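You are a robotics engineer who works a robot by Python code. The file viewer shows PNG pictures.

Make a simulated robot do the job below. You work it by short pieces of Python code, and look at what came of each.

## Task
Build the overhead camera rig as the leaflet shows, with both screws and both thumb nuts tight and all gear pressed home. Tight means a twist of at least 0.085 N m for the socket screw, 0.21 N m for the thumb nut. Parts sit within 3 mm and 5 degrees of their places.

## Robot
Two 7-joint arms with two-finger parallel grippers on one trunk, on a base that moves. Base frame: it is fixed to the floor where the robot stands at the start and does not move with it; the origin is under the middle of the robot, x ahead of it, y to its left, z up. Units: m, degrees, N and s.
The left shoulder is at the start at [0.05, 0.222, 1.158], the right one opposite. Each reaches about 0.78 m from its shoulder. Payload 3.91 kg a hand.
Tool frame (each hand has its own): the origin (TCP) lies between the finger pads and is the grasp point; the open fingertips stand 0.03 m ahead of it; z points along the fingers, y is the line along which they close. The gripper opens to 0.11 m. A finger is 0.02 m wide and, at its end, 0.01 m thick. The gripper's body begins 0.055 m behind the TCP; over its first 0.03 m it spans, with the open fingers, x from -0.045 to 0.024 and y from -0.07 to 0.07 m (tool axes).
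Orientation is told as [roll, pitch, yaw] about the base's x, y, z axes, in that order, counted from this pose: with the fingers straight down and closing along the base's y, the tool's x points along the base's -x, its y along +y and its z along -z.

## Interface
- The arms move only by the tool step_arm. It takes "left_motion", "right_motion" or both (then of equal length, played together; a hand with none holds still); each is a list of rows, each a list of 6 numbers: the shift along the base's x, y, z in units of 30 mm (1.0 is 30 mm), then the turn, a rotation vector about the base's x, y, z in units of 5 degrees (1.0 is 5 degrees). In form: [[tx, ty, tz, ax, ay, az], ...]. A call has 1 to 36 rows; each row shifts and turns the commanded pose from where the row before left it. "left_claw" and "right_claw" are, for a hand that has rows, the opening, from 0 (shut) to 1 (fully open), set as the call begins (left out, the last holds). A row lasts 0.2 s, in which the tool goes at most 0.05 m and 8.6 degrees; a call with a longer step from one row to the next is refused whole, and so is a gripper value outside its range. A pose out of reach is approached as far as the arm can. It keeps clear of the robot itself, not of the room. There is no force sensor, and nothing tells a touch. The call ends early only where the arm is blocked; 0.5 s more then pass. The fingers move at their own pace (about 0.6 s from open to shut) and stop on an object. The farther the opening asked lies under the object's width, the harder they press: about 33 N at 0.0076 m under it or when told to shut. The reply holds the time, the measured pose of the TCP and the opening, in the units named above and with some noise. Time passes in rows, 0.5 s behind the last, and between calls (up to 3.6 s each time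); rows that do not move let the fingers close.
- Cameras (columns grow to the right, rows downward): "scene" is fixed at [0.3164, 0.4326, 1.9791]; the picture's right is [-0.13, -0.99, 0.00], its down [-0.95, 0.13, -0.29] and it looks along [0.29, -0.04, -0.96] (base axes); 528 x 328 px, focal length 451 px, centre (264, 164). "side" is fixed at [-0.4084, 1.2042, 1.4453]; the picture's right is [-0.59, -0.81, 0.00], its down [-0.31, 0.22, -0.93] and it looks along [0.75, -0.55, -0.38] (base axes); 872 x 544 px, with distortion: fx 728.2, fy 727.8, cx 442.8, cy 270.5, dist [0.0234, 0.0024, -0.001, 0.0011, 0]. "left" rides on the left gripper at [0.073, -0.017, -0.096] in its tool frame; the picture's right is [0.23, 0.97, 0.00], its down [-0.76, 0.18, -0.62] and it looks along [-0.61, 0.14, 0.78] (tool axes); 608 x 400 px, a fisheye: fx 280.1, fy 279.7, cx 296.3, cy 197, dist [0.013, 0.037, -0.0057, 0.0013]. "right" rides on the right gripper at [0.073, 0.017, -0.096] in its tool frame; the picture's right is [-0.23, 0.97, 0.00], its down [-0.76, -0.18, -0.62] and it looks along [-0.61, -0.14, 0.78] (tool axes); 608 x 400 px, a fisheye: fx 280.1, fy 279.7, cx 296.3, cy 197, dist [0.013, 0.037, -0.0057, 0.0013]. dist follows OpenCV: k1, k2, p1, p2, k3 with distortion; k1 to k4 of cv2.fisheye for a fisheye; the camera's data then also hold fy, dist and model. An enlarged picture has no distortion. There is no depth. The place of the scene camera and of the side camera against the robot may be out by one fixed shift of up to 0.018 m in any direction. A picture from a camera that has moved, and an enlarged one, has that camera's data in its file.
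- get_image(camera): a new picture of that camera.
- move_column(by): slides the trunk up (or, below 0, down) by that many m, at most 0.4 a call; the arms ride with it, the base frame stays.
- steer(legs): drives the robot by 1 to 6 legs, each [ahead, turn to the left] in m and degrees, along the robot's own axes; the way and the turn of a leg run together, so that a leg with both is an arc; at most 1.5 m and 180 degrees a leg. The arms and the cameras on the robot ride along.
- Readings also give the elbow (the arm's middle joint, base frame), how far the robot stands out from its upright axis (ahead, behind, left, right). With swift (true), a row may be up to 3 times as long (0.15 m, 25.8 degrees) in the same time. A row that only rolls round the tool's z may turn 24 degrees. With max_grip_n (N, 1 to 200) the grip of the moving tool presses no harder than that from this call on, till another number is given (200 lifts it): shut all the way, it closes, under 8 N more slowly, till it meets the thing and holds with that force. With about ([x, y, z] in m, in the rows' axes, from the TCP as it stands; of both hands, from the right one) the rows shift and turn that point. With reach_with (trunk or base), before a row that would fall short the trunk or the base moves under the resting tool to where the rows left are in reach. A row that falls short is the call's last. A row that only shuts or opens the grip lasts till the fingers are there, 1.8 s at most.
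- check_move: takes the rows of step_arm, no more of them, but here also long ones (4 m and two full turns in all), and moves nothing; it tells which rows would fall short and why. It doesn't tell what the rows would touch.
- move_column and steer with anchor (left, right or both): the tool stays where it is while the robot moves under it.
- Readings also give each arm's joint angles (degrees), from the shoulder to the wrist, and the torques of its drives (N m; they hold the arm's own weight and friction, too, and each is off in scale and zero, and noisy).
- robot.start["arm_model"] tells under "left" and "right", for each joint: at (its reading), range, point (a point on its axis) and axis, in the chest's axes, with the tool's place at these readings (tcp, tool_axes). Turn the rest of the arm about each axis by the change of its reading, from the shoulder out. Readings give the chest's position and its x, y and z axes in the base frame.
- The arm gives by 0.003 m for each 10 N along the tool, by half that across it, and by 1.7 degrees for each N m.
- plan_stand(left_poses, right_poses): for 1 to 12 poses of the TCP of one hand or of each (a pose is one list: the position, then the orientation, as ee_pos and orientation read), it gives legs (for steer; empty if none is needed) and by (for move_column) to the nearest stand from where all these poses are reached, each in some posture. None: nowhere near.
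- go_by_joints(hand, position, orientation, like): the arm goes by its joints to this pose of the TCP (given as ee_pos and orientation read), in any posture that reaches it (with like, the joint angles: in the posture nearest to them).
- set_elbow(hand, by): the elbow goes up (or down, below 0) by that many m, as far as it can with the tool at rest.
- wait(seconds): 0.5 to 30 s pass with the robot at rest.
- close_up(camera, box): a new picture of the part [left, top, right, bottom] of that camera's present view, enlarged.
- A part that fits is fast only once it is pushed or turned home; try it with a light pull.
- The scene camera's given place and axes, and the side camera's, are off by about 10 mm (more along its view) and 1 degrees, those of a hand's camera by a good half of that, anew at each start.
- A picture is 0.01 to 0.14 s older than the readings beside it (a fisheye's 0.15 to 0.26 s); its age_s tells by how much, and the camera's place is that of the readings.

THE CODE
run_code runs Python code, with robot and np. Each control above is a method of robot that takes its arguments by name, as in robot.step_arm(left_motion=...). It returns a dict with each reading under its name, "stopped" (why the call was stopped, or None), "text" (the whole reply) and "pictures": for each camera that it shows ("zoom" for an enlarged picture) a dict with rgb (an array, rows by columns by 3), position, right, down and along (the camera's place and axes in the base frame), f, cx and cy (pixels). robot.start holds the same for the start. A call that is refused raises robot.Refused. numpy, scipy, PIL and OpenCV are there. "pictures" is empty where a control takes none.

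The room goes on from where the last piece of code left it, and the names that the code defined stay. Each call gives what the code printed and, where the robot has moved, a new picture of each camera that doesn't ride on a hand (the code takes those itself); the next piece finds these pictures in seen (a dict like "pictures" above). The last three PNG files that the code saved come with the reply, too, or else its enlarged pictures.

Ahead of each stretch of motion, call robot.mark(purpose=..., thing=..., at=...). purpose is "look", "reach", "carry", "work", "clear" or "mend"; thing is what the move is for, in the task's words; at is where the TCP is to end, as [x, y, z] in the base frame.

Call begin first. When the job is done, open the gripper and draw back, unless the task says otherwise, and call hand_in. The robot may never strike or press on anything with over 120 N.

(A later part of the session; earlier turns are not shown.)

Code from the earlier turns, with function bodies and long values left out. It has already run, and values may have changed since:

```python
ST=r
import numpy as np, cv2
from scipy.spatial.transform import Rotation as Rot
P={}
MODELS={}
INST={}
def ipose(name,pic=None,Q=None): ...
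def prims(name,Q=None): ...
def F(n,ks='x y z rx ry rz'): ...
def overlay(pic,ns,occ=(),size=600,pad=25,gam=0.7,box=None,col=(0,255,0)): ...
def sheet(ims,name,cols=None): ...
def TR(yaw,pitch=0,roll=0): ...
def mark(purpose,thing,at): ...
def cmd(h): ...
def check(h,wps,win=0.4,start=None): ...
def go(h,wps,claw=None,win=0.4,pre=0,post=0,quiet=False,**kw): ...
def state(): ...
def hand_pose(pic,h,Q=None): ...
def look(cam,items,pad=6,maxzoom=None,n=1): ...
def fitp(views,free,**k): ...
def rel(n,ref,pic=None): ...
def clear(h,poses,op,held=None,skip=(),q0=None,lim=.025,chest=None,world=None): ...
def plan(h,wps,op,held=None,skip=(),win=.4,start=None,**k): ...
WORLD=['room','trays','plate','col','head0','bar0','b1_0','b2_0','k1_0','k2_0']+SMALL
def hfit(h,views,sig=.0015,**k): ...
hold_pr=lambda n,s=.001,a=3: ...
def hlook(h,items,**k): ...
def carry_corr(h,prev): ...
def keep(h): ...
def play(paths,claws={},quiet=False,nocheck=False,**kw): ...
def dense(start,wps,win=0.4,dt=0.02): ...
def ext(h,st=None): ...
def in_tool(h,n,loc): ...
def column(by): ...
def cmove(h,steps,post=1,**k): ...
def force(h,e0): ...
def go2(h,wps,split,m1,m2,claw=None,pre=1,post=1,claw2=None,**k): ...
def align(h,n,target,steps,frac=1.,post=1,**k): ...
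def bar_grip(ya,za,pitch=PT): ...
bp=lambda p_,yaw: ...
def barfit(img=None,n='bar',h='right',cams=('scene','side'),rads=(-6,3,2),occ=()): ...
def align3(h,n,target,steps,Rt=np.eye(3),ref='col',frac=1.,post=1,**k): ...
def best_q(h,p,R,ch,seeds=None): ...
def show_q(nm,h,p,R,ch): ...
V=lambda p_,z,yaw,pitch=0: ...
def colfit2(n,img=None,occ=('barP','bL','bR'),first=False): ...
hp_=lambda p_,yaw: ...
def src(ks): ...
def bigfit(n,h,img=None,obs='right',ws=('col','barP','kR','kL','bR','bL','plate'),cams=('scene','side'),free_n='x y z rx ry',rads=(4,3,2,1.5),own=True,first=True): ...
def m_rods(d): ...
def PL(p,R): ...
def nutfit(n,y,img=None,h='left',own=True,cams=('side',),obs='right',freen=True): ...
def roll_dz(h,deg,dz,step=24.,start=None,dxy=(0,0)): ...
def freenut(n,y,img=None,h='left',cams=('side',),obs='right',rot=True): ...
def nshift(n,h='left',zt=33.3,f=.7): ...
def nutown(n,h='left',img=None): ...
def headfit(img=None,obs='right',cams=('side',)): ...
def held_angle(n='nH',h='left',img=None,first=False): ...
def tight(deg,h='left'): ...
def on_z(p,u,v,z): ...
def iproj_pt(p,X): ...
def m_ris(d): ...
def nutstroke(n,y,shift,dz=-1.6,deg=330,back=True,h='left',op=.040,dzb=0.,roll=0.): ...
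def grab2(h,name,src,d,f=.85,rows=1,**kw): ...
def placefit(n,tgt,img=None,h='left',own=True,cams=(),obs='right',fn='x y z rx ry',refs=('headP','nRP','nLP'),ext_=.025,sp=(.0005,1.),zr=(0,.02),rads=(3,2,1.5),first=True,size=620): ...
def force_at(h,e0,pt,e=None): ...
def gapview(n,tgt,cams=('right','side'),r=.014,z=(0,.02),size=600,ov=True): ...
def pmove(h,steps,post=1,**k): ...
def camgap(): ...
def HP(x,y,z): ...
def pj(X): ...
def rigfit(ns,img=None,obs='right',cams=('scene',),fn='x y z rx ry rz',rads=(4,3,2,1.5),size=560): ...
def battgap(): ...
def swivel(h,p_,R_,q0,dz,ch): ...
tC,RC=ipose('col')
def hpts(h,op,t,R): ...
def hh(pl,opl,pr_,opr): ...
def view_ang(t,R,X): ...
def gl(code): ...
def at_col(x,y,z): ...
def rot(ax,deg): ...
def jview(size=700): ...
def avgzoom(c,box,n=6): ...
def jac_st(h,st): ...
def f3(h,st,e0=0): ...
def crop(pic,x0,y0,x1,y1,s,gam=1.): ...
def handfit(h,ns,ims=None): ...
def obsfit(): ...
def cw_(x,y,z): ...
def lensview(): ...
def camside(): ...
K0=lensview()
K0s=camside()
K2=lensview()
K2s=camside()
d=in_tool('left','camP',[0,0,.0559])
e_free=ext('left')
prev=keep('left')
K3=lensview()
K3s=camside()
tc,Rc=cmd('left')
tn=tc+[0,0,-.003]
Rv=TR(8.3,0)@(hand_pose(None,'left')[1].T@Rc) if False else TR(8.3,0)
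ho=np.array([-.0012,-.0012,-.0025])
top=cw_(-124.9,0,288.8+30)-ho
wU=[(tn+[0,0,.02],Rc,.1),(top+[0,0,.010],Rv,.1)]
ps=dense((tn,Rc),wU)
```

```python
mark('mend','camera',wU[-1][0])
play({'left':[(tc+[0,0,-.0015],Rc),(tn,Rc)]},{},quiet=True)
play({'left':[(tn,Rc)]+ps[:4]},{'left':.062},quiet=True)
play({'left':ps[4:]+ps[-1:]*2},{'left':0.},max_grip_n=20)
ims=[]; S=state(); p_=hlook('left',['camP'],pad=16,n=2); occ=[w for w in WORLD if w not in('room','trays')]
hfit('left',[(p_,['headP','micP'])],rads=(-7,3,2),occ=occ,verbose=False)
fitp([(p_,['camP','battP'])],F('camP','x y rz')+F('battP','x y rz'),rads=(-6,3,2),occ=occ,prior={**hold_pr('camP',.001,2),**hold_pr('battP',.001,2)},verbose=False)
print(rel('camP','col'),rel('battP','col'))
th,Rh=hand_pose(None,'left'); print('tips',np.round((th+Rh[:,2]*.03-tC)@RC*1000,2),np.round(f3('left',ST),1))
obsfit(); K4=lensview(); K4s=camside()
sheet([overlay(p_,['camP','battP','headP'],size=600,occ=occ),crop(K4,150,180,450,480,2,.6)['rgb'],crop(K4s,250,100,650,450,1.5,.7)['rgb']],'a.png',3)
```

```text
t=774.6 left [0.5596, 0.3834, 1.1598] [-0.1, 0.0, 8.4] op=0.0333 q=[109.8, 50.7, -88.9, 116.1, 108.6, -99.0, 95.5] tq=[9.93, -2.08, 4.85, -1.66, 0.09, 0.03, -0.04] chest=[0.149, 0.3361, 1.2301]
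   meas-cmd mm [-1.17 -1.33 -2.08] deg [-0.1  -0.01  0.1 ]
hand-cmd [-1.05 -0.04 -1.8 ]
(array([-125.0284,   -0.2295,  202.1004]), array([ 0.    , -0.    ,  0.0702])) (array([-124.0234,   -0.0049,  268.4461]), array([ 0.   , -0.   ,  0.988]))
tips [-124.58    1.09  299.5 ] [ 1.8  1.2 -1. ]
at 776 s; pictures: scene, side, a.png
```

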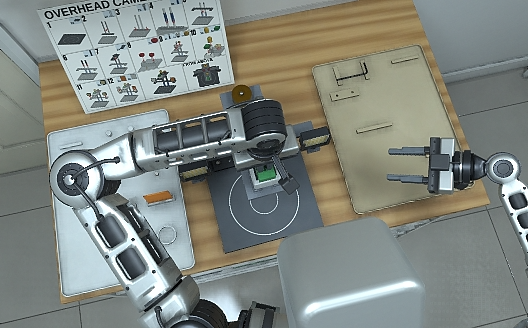

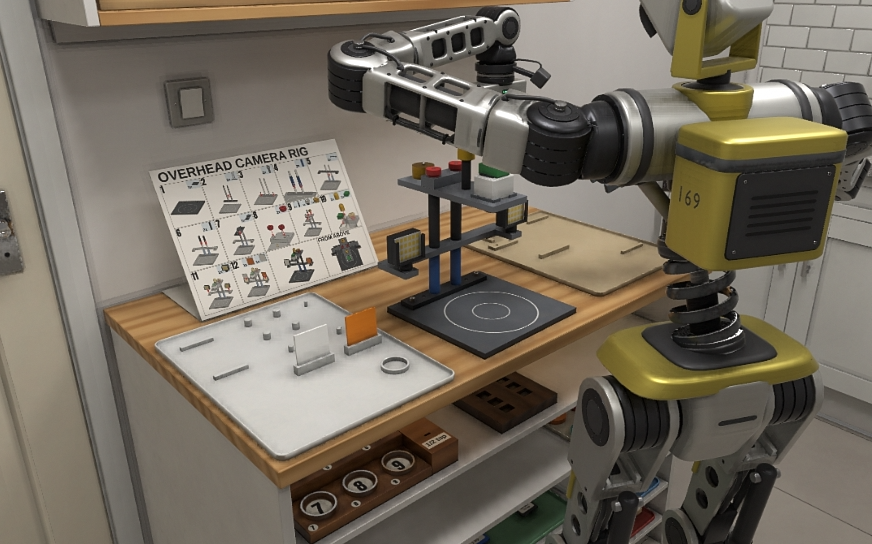

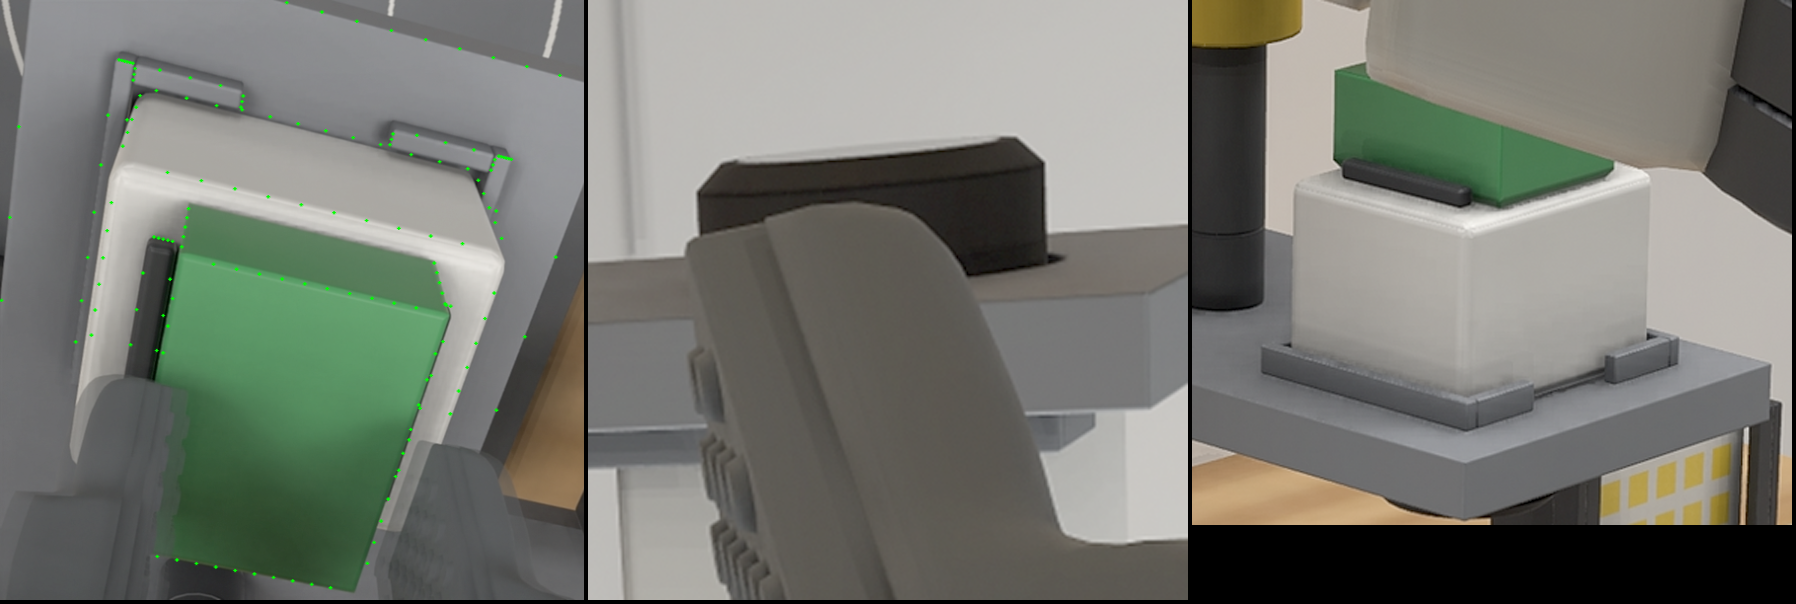

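```python
e_free=ext('left')
mark('work','battery and camera',cmd('left')[0]+[0,0,-.011])
pmove('left',[((0,-1.0,-10.5),.03),((0,.6,-26),.025)],post=2)
print(force_at('left',e_free,ipose('battP')[0]),np.round(f3('left',ST),1))
obsfit(); K5=lensview(); K5s=camside()
sheet([crop(K4,150,180,450,480,2,.6)['rgb'],crop(K5,150,180,450,480,2,.6)['rgb'],crop(K4s,250,100,650,450,1.5,.7)['rgb'],crop(K5s,250,100,650,450,1.5,.7)['rgb']],'a.png',2)
```

```text
t=777.5 left [0.5583, 0.383, 1.1487] [-0.3, -0.6, 8.4] op=0.0000 q=[108.2, 51.0, -89.2, 116.9, 106.6, -97.7, 95.6] tq=[-1.09, -2.8, -3.56, 0.34, -0.38, 0.59, -0.01] chest=[0.1455, 0.3364, 1.228]
   meas-cmd mm [-2.38 -2.32 12.82] deg [-0.21 -0.64  0.1 ]
[  2.3  -2.7 -33.3] [  4.3  -2.3 -34.1]
at 778 s; pictures: scene, side, a.png
```

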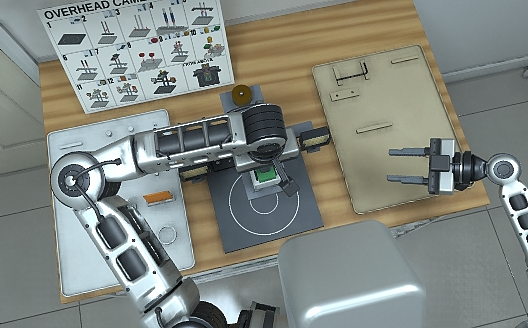

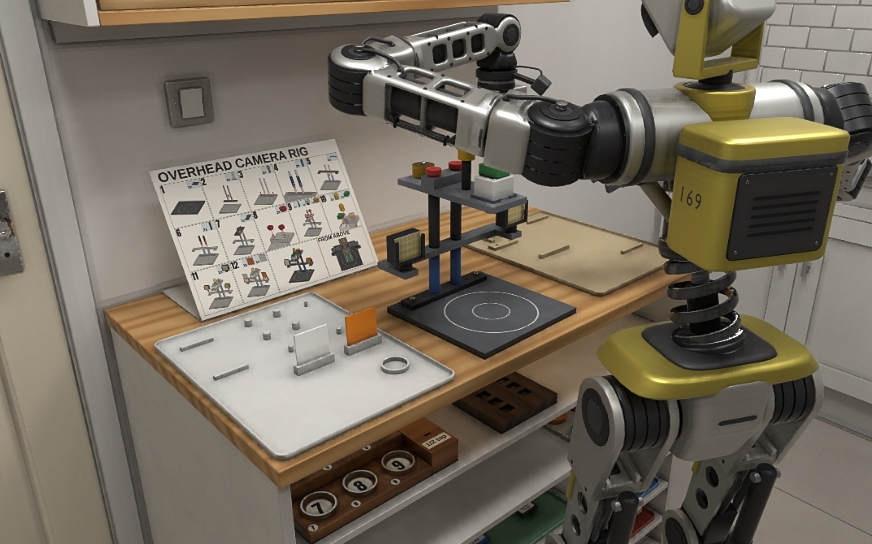

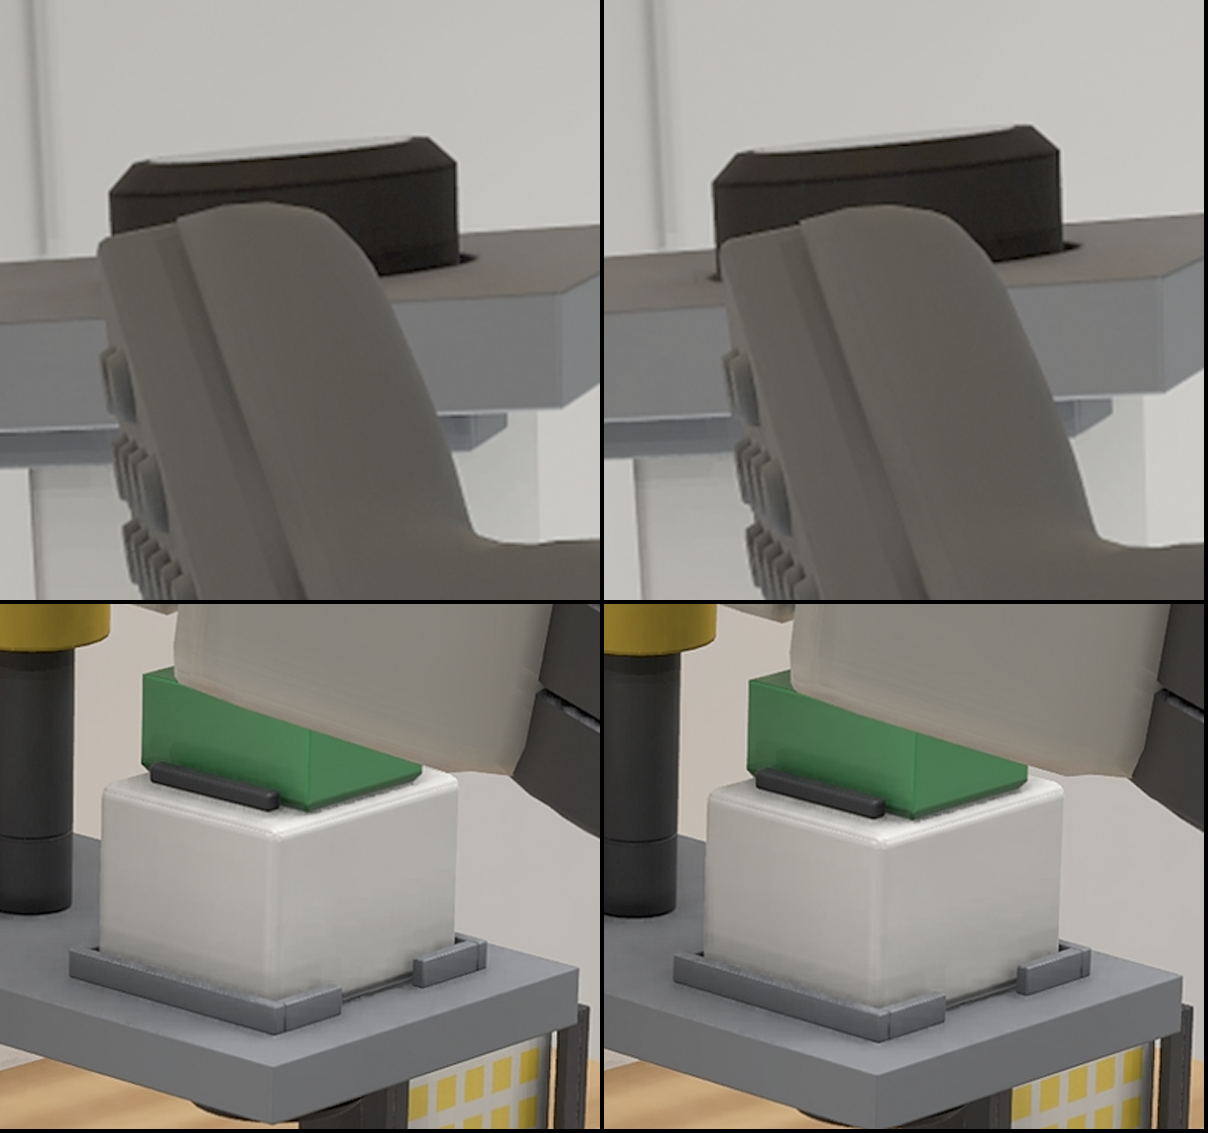

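```python
tc,Rc=cmd('left'); C_=lambda x,y,z: tc+RC@np.array([x,y,z])*1e-3
mark('work','battery and camera',C_(0,-1.6,20))
go('left',[(C_(0,-1.6,15),Rc,.03),(C_(0,-1.6,21),Rc,.04)],quiet=True)
tc2=cmd('left')[0]
play({'left':[(tc2,Rc)]},{'left':.044},max_grip_n=200,quiet=True); print(ST['left_opening']); assert ST['left_opening']>.041
mark('reach','battery',C_(0,-1.6,4))
go('left',[(C_(0,-1.6,4),Rc,.06)],post=1)
ims=[]; S=state(); p_=hlook('left',['camP'],pad=16,n=2)
hfit('left',[(p_,['headP','micP'])],rads=(-7,3,2),occ=occ,verbose=False)
fitp([(p_,['camP','battP'])],F('camP','x y rz')+F('battP','x y rz'),rads=(-6,3,2),occ=occ,prior={**hold_pr('camP',.001,2),**hold_pr('battP',.001,2)},verbose=False)
print(rel('camP','col'),rel('battP','col'))
d=in_tool('left','battP',[0,0,.0204]); print(np.round(d,2),np.round(f3('left',ST),1))
obsfit(); K6=lensview(); K6s=camside()
sheet([overlay(p_,['camP','battP','headP'],size=600,occ=occ),crop(K6,150,180,450,480,2,.6)['rgb'],crop(K6s,250,100,650,450,1.5,.7)['rgb']],'a.png',3)
```

```text
0.0445
t=780.8 left [0.5609, 0.3843, 1.1378] [0.0, 0.0, 8.4] op=0.0445 q=[106.7, 51.1, -89.6, 117.5, 105.6, -96.9, 95.8] tq=[9.98, -1.28, 4.94, -1.4, 0.05, 0.07, -0.06] chest=[0.1486, 0.3361, 1.2289]
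   meas-cmd mm [-0.01  0.56 -2.08] deg [0.  0.  0.1]
hand-cmd [ 0.41 -0.8  -0.68]
(array([-124.2025,   -0.6406,  202.1004]), array([ 0.    , -0.    ,  0.2394])) (array([-124.4307,   -0.3608,  268.4461]), array([ 0.    , -0.    ,  0.3504]))
[ 1.18  0.48 19.78] [ 2.   1.1 -0.9]
at 781 s; pictures: scene, side, a.png
```

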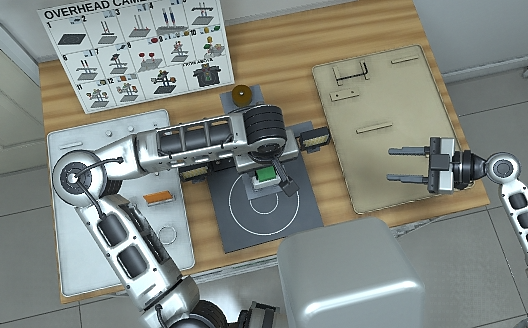

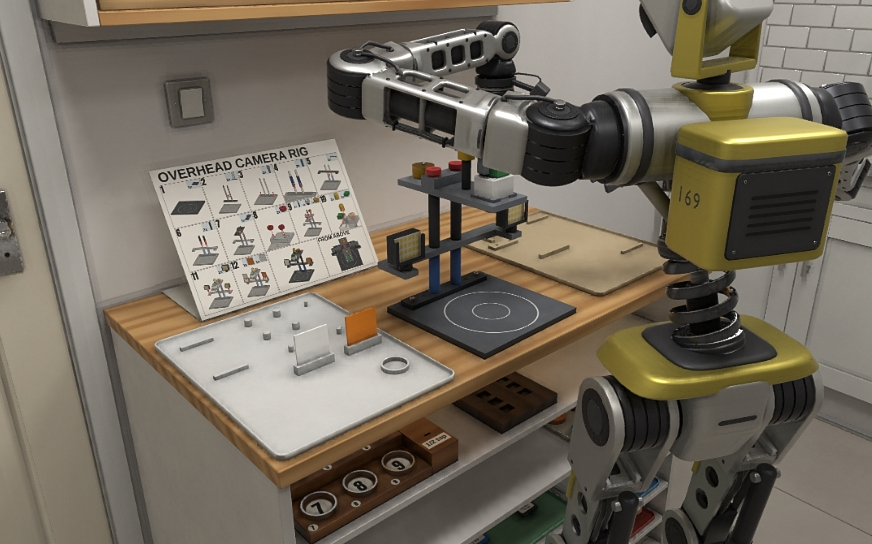

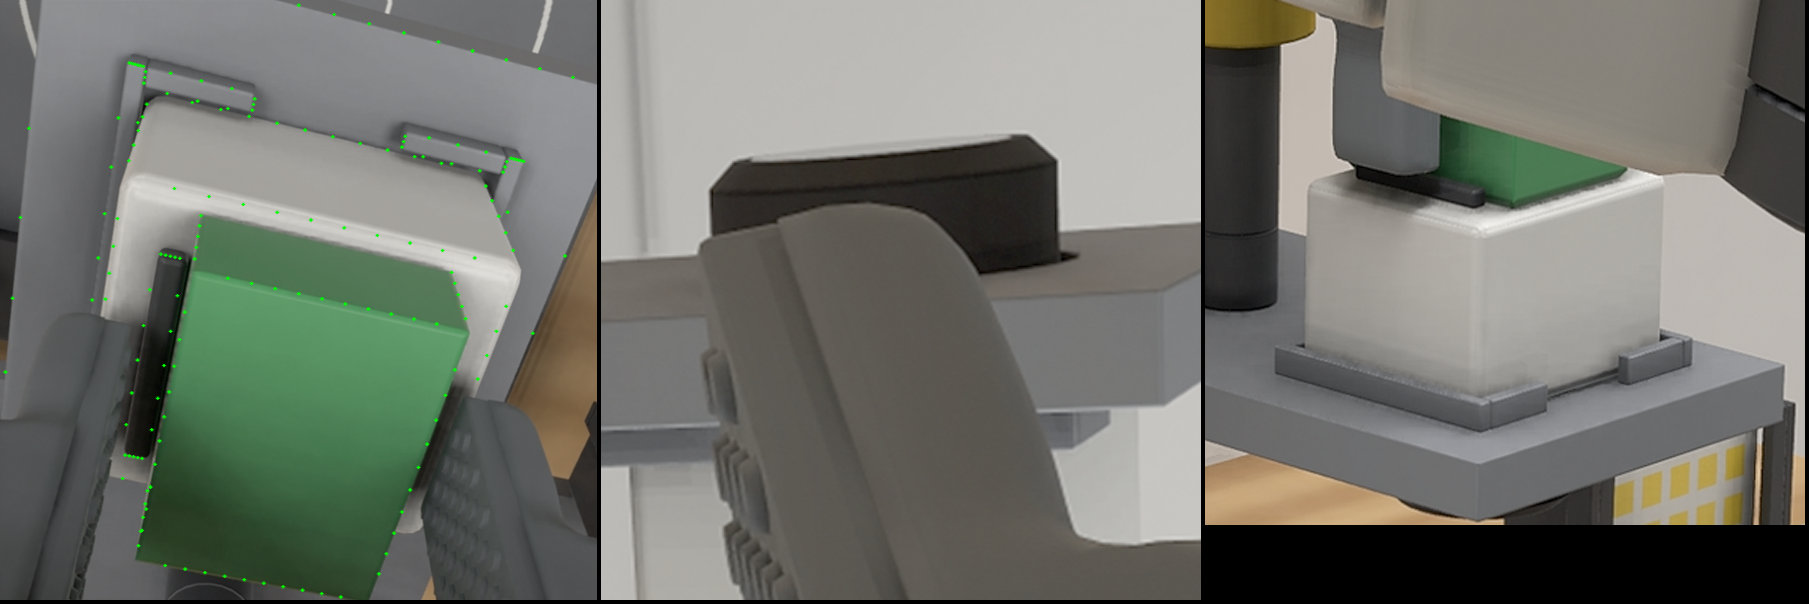

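```python
e_free=ext('left')
mark('work','battery',cmd('left')[0]+[0,0,.004])
prev=keep('left'); play({'left':[cmd('left')]},{'left':0.},max_grip_n=3,quiet=True); carry_corr('left',prev); print(ST['left_opening'],np.round(f3('left',ST),1))
pmove('left',[((0,0,5),.012)],post=1)
print(force_at('left',e_free,ipose('camP')[0]),np.round(f3('left',ST),1))
obsfit(); K7=lensview(); K7s=camside()
sheet([crop(K6,150,180,450,480,2,.6)['rgb'],crop(K7,150,180,450,480,2,.6)['rgb'],crop(K6s,250,100,650,450,1.5,.7)['rgb'],crop(K7s,250,100,650,450,1.5,.7)['rgb']],'a.png',2)
```

```text
0.0338 [ 2.   1.3 -0.6]
t=783.6 left [0.5612, 0.3817, 1.1424] [0.0, 0.0, 8.4] op=0.0339 q=[107.1, 50.7, -89.1, 117.1, 106.1, -97.5, 96.0] tq=[11.26, -1.27, 5.75, -1.58, 0.14, 0.11, -0.08] chest=[0.1488, 0.336, 1.2289]
   meas-cmd mm [ 0.29 -2.04 -2.48] deg [0.  0.  0.1]
[-0.3 -0.1  3.2] [1.6 0.9 2.3]
at 784 s; pictures: scene, side, a.png
```

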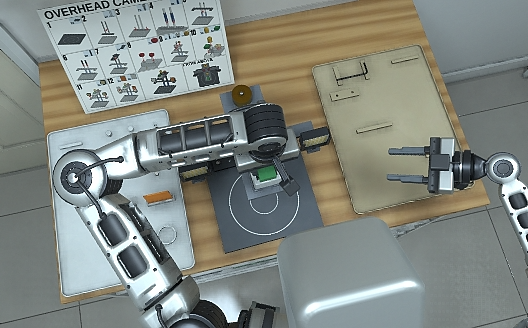

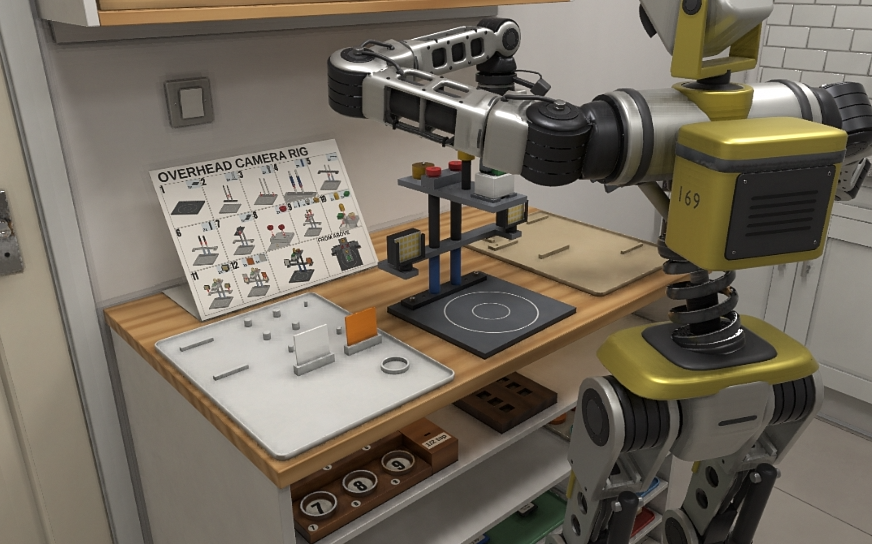

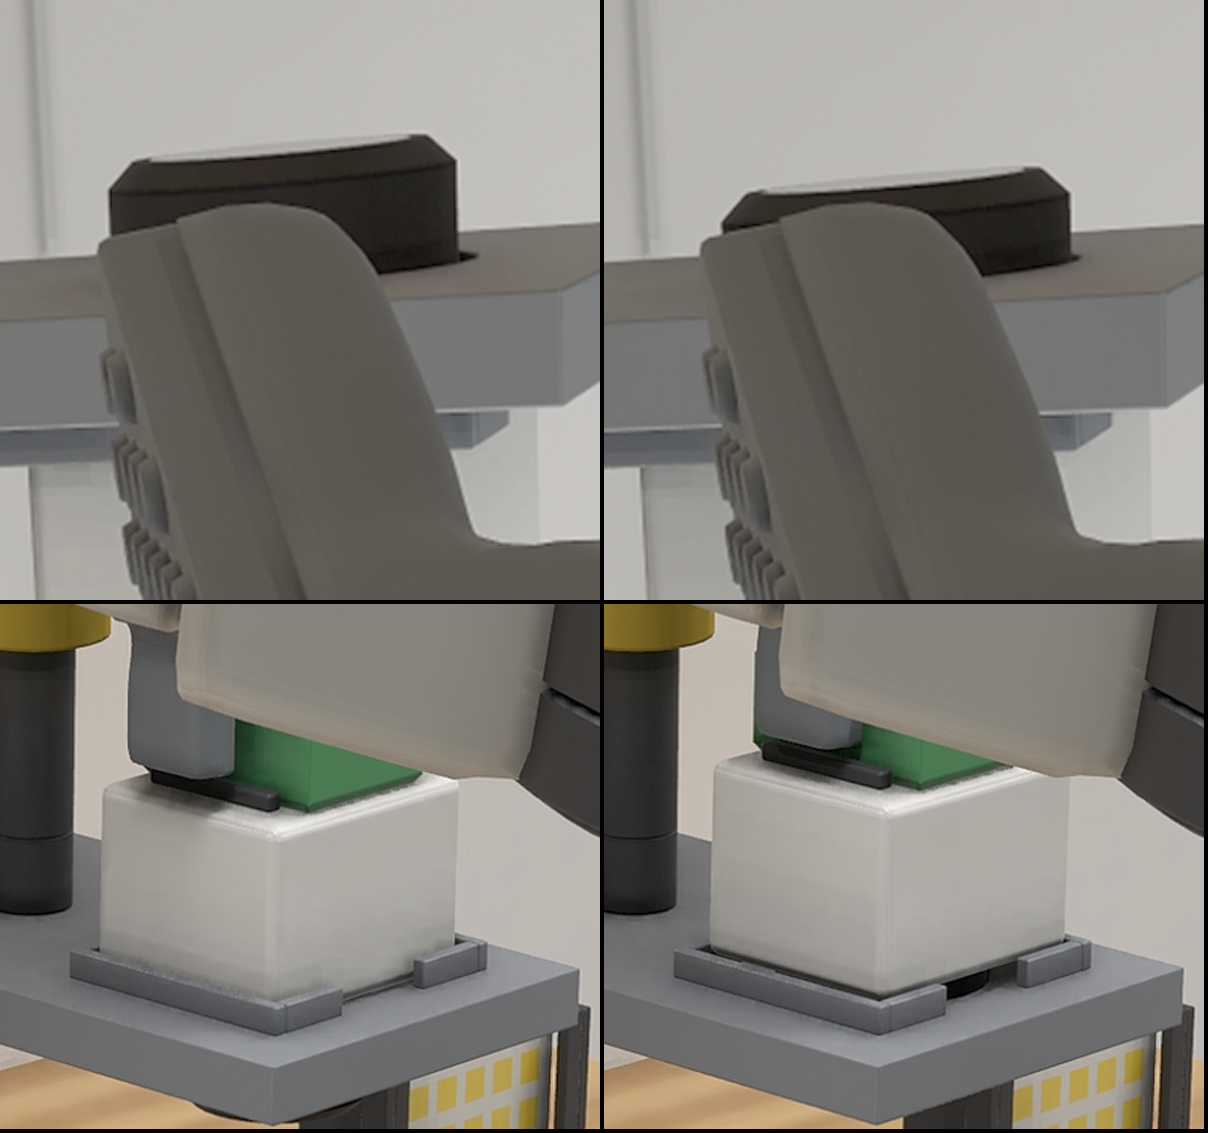

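```python
tc,Rc=cmd('left'); C_=lambda x,y,z: tc+RC@np.array([x,y,z])*1e-3
mark('carry','camera',C_(0,0,-5))
go('left',[(C_(.3,.6,-5),Rc,.015)],quiet=True)
tn=cmd('left')[0]
mark('work','battery and camera',C_(0,0,5.5))
play({'left':[(tn,Rc)]},{'left':.042},quiet=True); print(ST['left_opening']); assert ST['left_opening']>.039
go('left',[(C_(-.3,.6,12),Rc,.07)],quiet=True)
play({'left':[cmd('left')]},{'left':0.},max_grip_n=200,quiet=True); print(ST['left_opening']); assert ST['left_opening']<.004
e_free=ext('left')
go('left',[(C_(-.3,.6,5),Rc,.03),(C_(-.8,2.,-6),Rc,.025)],post=1)
print(force_at('left',e_free,ipose('battP')[0]),np.round(f3('left',ST),1))
obsfit(); K8=lensview(); K8s=camside()
sheet([crop(K5,150,180,450,480,2,.6)['rgb'],crop(K8,150,180,450,480,2,.6)['rgb'],crop(K5s,250,100,650,450,1.5,.7)['rgb'],crop(K8s,250,100,650,450,1.5,.7)['rgb']],'a.png',2)
for n_ in('white0','orange0'):
    t_,R_=ipose(n_); print(n_,np.round(t_,4),np.round(Rot.from_matrix(R_).as_euler('xyz',degrees=True),2),INST[n_]['model'],INST[n_]['parent'])
    for pr_ in prims(n_): print('   ',[round(float(x)*1000,1) if isinstance(x,(float,np.floating)) else x for x in pr_])
print([n_ for n_ in INST if 'hold' in n_ or 'white' in n_ or 'orange' in n_ or 'fil' in n_])
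```

```text
0.0417
0.0001
t=789.2 left [0.5592, 0.3848, 1.1493] [-0.3, -0.6, 8.5] op=0.0001 q=[108.4, 51.2, -89.5, 117.3, 106.6, -97.6, 95.7] tq=[1.01, -2.35, -2.16, 0.5, 0.06, 0.21, -0.03] chest=[0.1459, 0.3363, 1.2299]
   meas-cmd mm [-0.63 -0.8  10.42] deg [-0.21 -0.64  0.2 ]
[  0.3  -1.  -27.2] [  2.2   0.1 -27.7]
white0 [0.5816 0.7476 0.8365] [-0.    3.47  5.75] filt None
    ['box', -1.5, 1.5, -31.3, 31.3, 0, 55.0, 'tv']
orange0 [0.5918 0.6479 0.8364] [0.   3.41 5.92] filt None
    ['box', -1.5, 1.5, -31.3, 31.3, 0, 55.0, 'tv']
['white0', 'orange0']
at 789 s; pictures: scene, side, a.png
```

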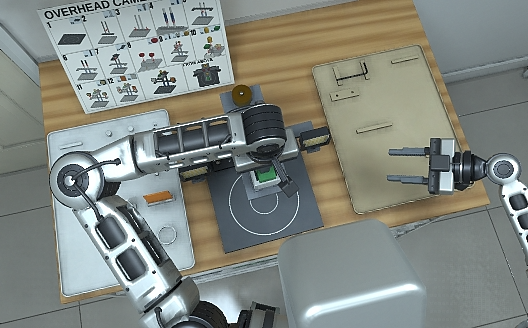

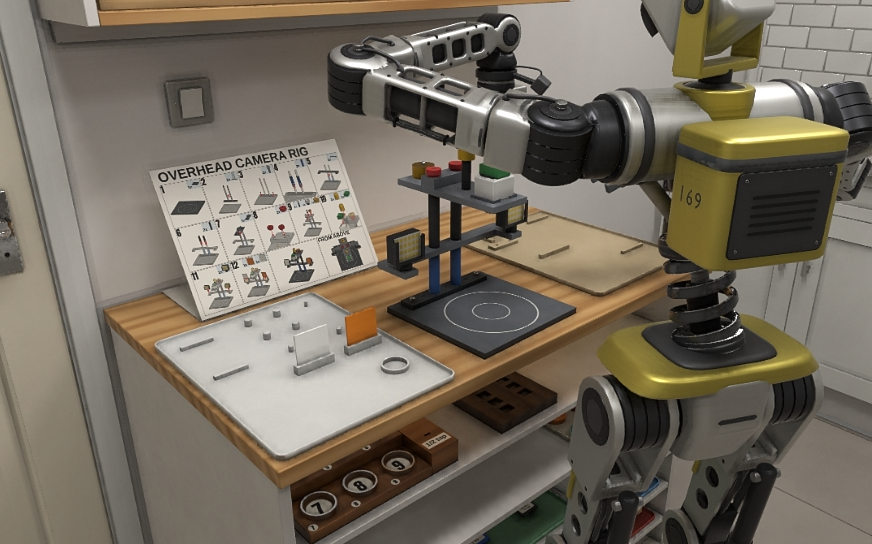

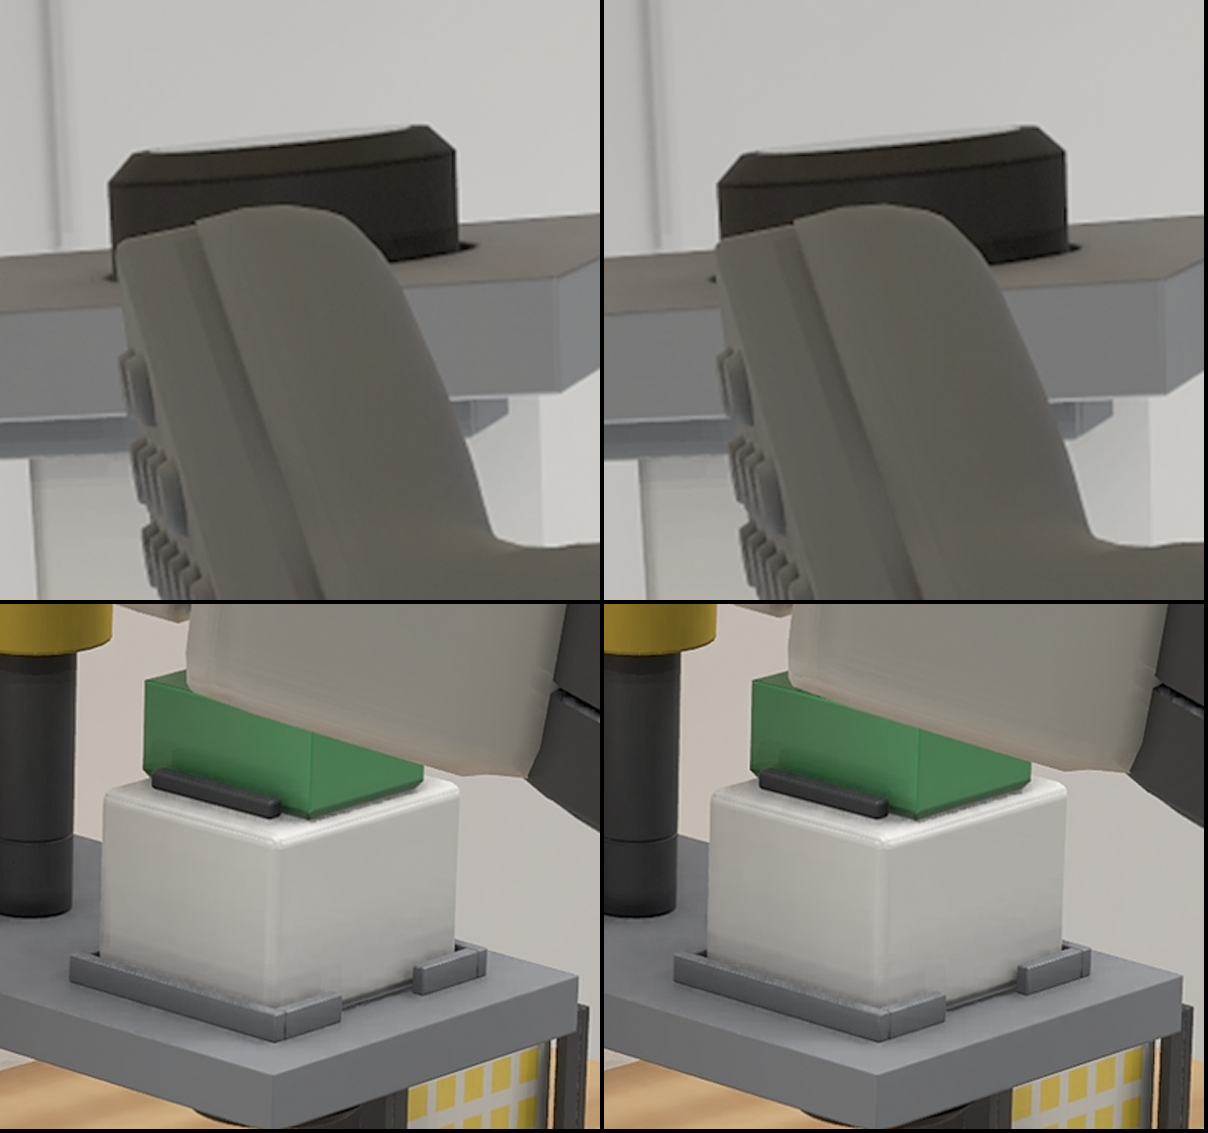

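```python
tc,Rc=cmd('left'); C_=lambda x,y,z: tc+RC@np.array([x,y,z])*1e-3
def filt_grasp(n_,D=.009):
    t_,R_=ipose(n_); yw=np.degrees(np.arctan2(R_[1,0],R_[0,0])); Rz_=rot([0,0,1],yw)
    return t_+Rz_@[.0007,0,.055-D+.030],TR(yw-90,0)
gW,RW=filt_grasp('white0'); print(np.round(gW,4))
wW=[(C_(.5,-1.4,13),Rc,.035),(C_(0,0,34),Rc,.1),(np.array([.585,.50,1.16]),TR(-20,0),.25),(np.array([.585,.66,1.09]),TR(-62,0),.25),(gW+[0,-.005,.085],RW,.22),(gW+[0,0,.028],RW,.12)]
plan('left',wW,.022,lim=.04); check('left',wW)
print([np.round(t,3).tolist() for t,_ in dense((tc,Rc),wW)])
```

```text
[0.5823 0.7477 0.9125]
20 rows; ik err 0.0000; q min [  92.   51. -111.  103.   85. -105.  -64.] max [110. 106. -87. 119. 109. -72.  95.] end [  92.  104. -111.  103.   85.  -72.  -64.] elbow [0.318 0.822 1.221]
   near: finger-battP -8.1@0, finger-camP 8.0@0, finger-white0 20.4@19, finger-windP 36.1@4
20 rows; every row is in reach
    0 [107.  51. -90. 117. 106. -97.  95.] err 0.0000 elbow [0.525 0.669 1.291]
    4 [ 110.   56.  -88.  116.  109. -102.   85.] err 0.0000 elbow [0.512 0.688 1.295]
    8 [ 107.   77.  -87.  119.  103. -105.   35.] err 0.0000 elbow [0.442 0.769 1.256]
    12 [ 102.   97.  -91.  117.   94. -101.  -18.] err 0.0000 elbow [0.356 0.813 1.227]
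    16 [  95.  106. -104.  106.   86.  -82.  -63.] err 0.0000 elbow [0.309 0.823 1.22 ]
    19 [  92.  104. -111.  103.   85.  -72.  -64.] err 0.0000 elbow [0.318 0.822 1.221]
[[0.56, 0.385, 1.141], [0.56, 0.385, 1.145], [0.56, 0.385, 1.155], [0.561, 0.391, 1.166], [0.566, 0.412, 1.17], [0.572, 0.442, 1.167], [0.579, 0.473, 1.163], [0.584, 0.502, 1.157], [0.585, 0.532, 1.146], [0.585, 0.56, 1.134], [0.585, 0.589, 1.121], [0.585, 0.618, 1.108], [0.585, 0.647, 1.094], [0.584, 0.675, 1.072], [0.584, 0.702, 1.043], [0.583, 0.727, 1.013], [0.582, 0.742, 0.987], [0.582, 0.746, 0.963], [0.582, 0.747, 0.946], [0.582, 0.748, 0.94]]
at 789 s; pictures: scene, side
```

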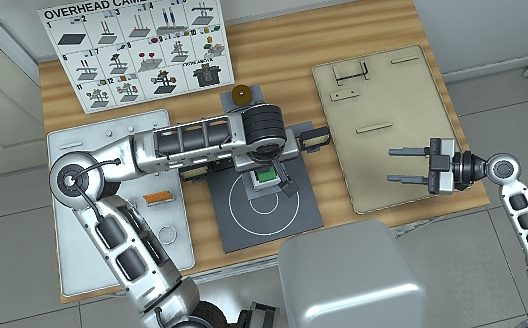

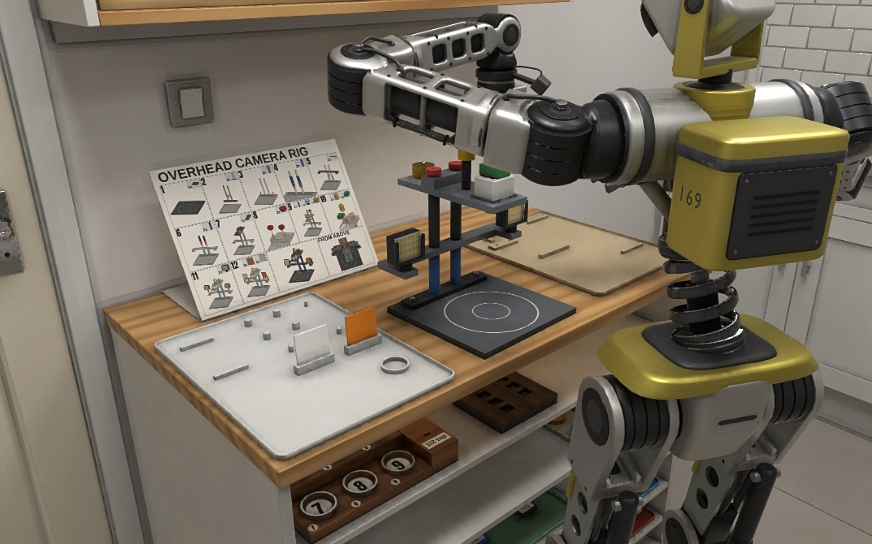

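```python
wW=[(C_(.5,-1.4,13),Rc,.03),(C_(0,0,44),Rc,.1),(np.array([.585,.50,1.165]),TR(-20,0),.25),(np.array([.585,.66,1.09]),TR(-62,0),.25),(gW+[0,-.005,.085],RW,.22),(gW+[0,0,.028],RW,.12)]
ps=dense((tc,Rc),wW); print([np.round(t,3).tolist() for t,_ in ps[:6]])
mark('clear','battery',wW[1][0]); play({'left':ps[:4]},{},quiet=True)
mark('reach','white filter',wW[-1][0]); play({'left':ps[4:]+ps[-1:]*2},{'left':.022})
S=state(); p_=hlook('left',['white0'],pad=14,n=3)
hfit('left',[(p_,['white0'])],rads=(-7,3,2),occ=occ,verbose=False)
ims=[overlay(p_,['white0'],size=700),crop(p_,0,0,608,608,1.15,1.)['rgb']]
print(np.round(in_tool('left','white0',[0,0,.055]),2),np.round(in_tool('left','white0',[0,0,0]),2))
ps_=look('side',['white0',gW+[0,0,.02]],pad=8,n=2); ims.append(overlay(ps_,['white0'],size=520))
sheet(ims,'a.png',3)
```

```text
[[0.56, 0.385, 1.14], [0.56, 0.385, 1.145], [0.56, 0.385, 1.153], [0.56, 0.385, 1.168], [0.563, 0.397, 1.178], [0.568, 0.424, 1.177]]
t=794.4 left [0.5806, 0.748, 0.9381] [-0.1, -0.2, -84.0] op=0.0221 q=[90.2, 104.9, -108.1, 104.0, 85.7, -72.6, -64.4] tq=[2.56, -0.56, 5.0, 0.19, 0.09, 0.07, -0.03] chest=[0.1487, 0.3355, 1.2219]
   meas-cmd mm [-1.71  0.3  -2.39] deg [-0.21  0.08  0.25]
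hand-cmd [-0.11  1.73 -3.47]
[-1.57  2.61 45.64] [ -1.35  -0.64 100.54]
at 794 s; pictures: scene, side, a.png
```

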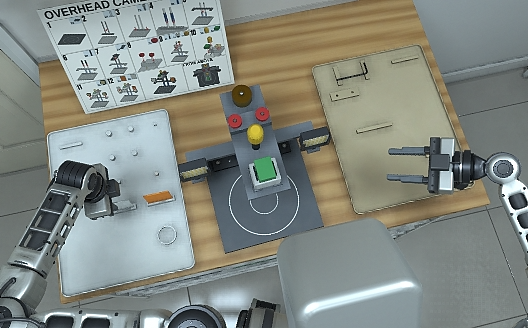

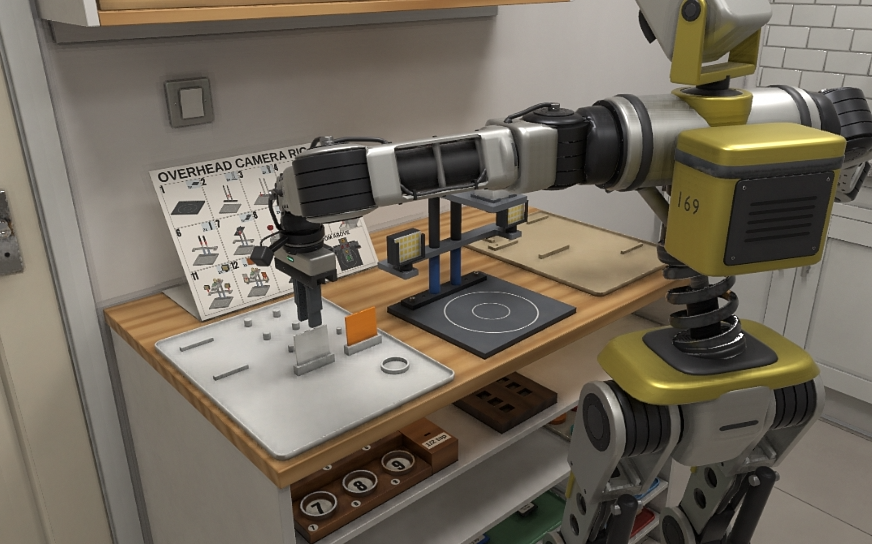

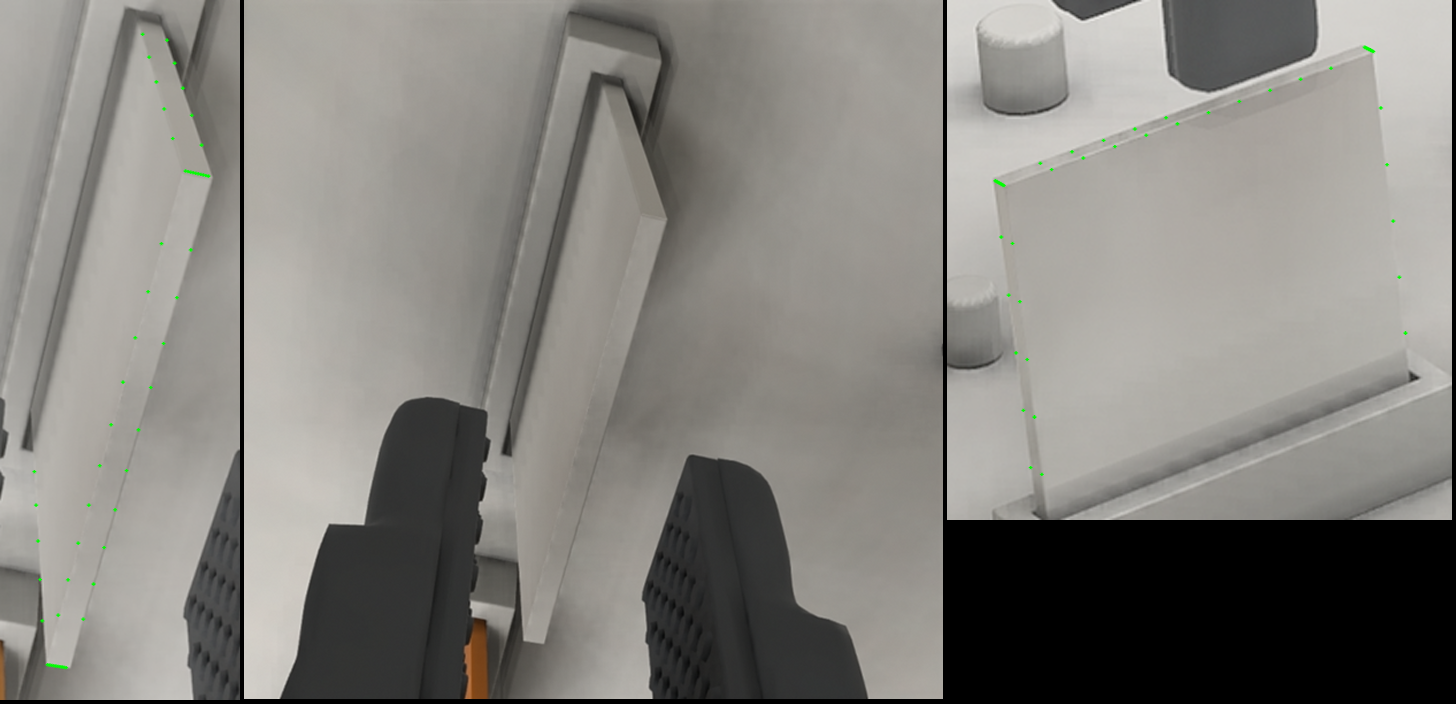

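```python
tc,Rc=cmd('left'); tg=tc+Rc@np.array([-1.5,0.1,25.3])*1e-3
mark('reach','white filter',tg); go('left',[(tg,Rc,.07)],post=1)
S=state(); p_=hlook('left',['white0'],pad=14,n=3)
hfit('left',[(p_,['white0'])],rads=(-7,3,2),occ=occ,verbose=False)
ims=[overlay(p_,['white0'],size=700)]
d=in_tool('left','white0',[0,0,.055]); print(np.round(d,2),np.round(in_tool('left','white0',[0,0,0]),2))
ps_=look('side',['white0',gW+[0,0,.02],gW+[0,0,-.095]],pad=8,n=2); ims.append(overlay(ps_,['white0'],size=900,box=(0,0,ps_['rgb'].shape[1],ps_['rgb'].shape[0])))
sheet(ims,'a.png',3)
```

```text
t=795.5 left [0.5841, 0.7444, 0.9105] [-0.1, -0.2, -84.0] op=0.0221 q=[88.1, 102.5, -111.5, 102.3, 85.4, -67.1, -63.5] tq=[2.81, -0.59, 4.98, -0.2, 0.13, -0.01, -0.1] chest=[0.1487, 0.3355, 1.222]
   meas-cmd mm [ 1.54 -1.81 -4.69] deg [-0.21  0.08  0.25]
hand-cmd [ 1.48 -1.96 -3.94]
[ 3.66  1.3  19.84] [ 3.83 -1.91 74.75]
at 796 s; pictures: scene, side, a.png
```

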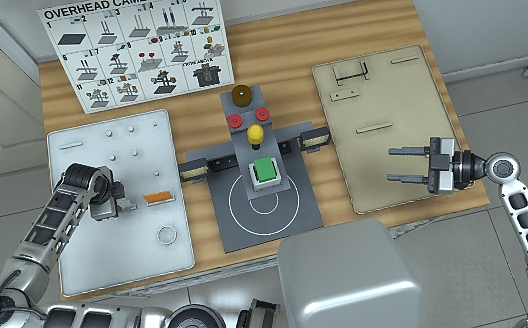

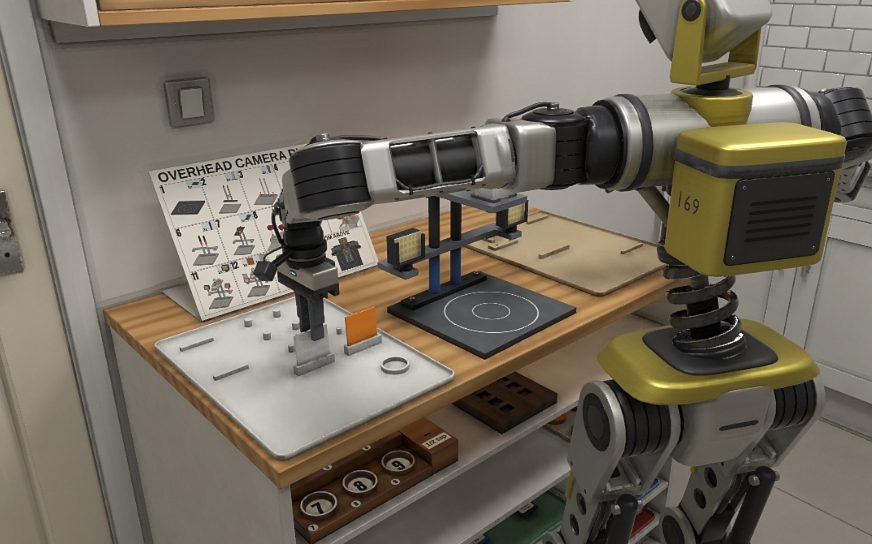

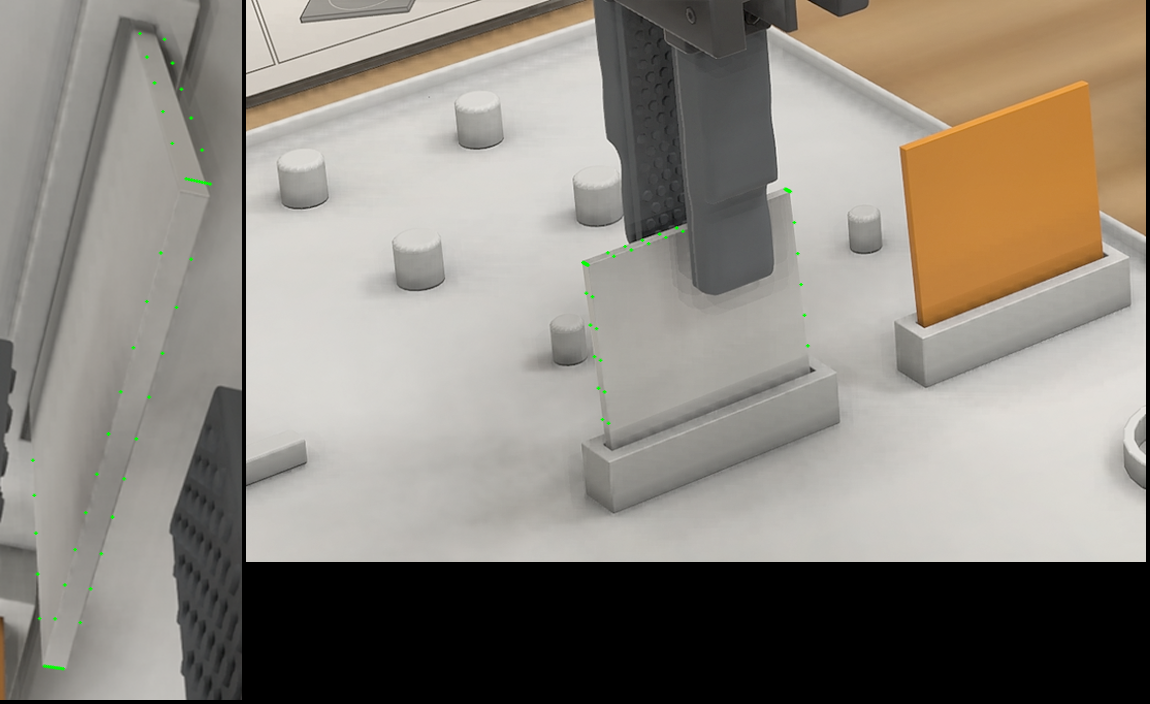

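```python
mark('reach','white filter',cmd('left')[0])
tc,Rc=cmd('left'); prev=keep('left'); p1=(tc+Rc@np.array([1.8,-1.5,0])*1e-3,Rc)
play({'left':[p1,p1]},{},quiet=True); play({'left':[p1]},{'left':0.},quiet=True); carry_corr('left',prev); print(ST['left_opening'],np.round(f3('left',ST),1))
print({k_:v_ for k_,v_ in P.items() if k_.startswith('f') and '.' not in k_ or k_.startswith('filt')})
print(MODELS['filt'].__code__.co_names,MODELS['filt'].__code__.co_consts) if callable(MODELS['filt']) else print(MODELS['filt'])
```

```text
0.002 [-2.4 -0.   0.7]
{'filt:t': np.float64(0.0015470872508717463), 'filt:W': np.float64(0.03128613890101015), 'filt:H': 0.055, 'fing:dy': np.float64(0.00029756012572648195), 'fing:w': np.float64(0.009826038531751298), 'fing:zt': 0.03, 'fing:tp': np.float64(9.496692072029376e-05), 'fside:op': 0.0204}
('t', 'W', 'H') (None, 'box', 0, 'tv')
at 797 s; pictures: scene, side
```

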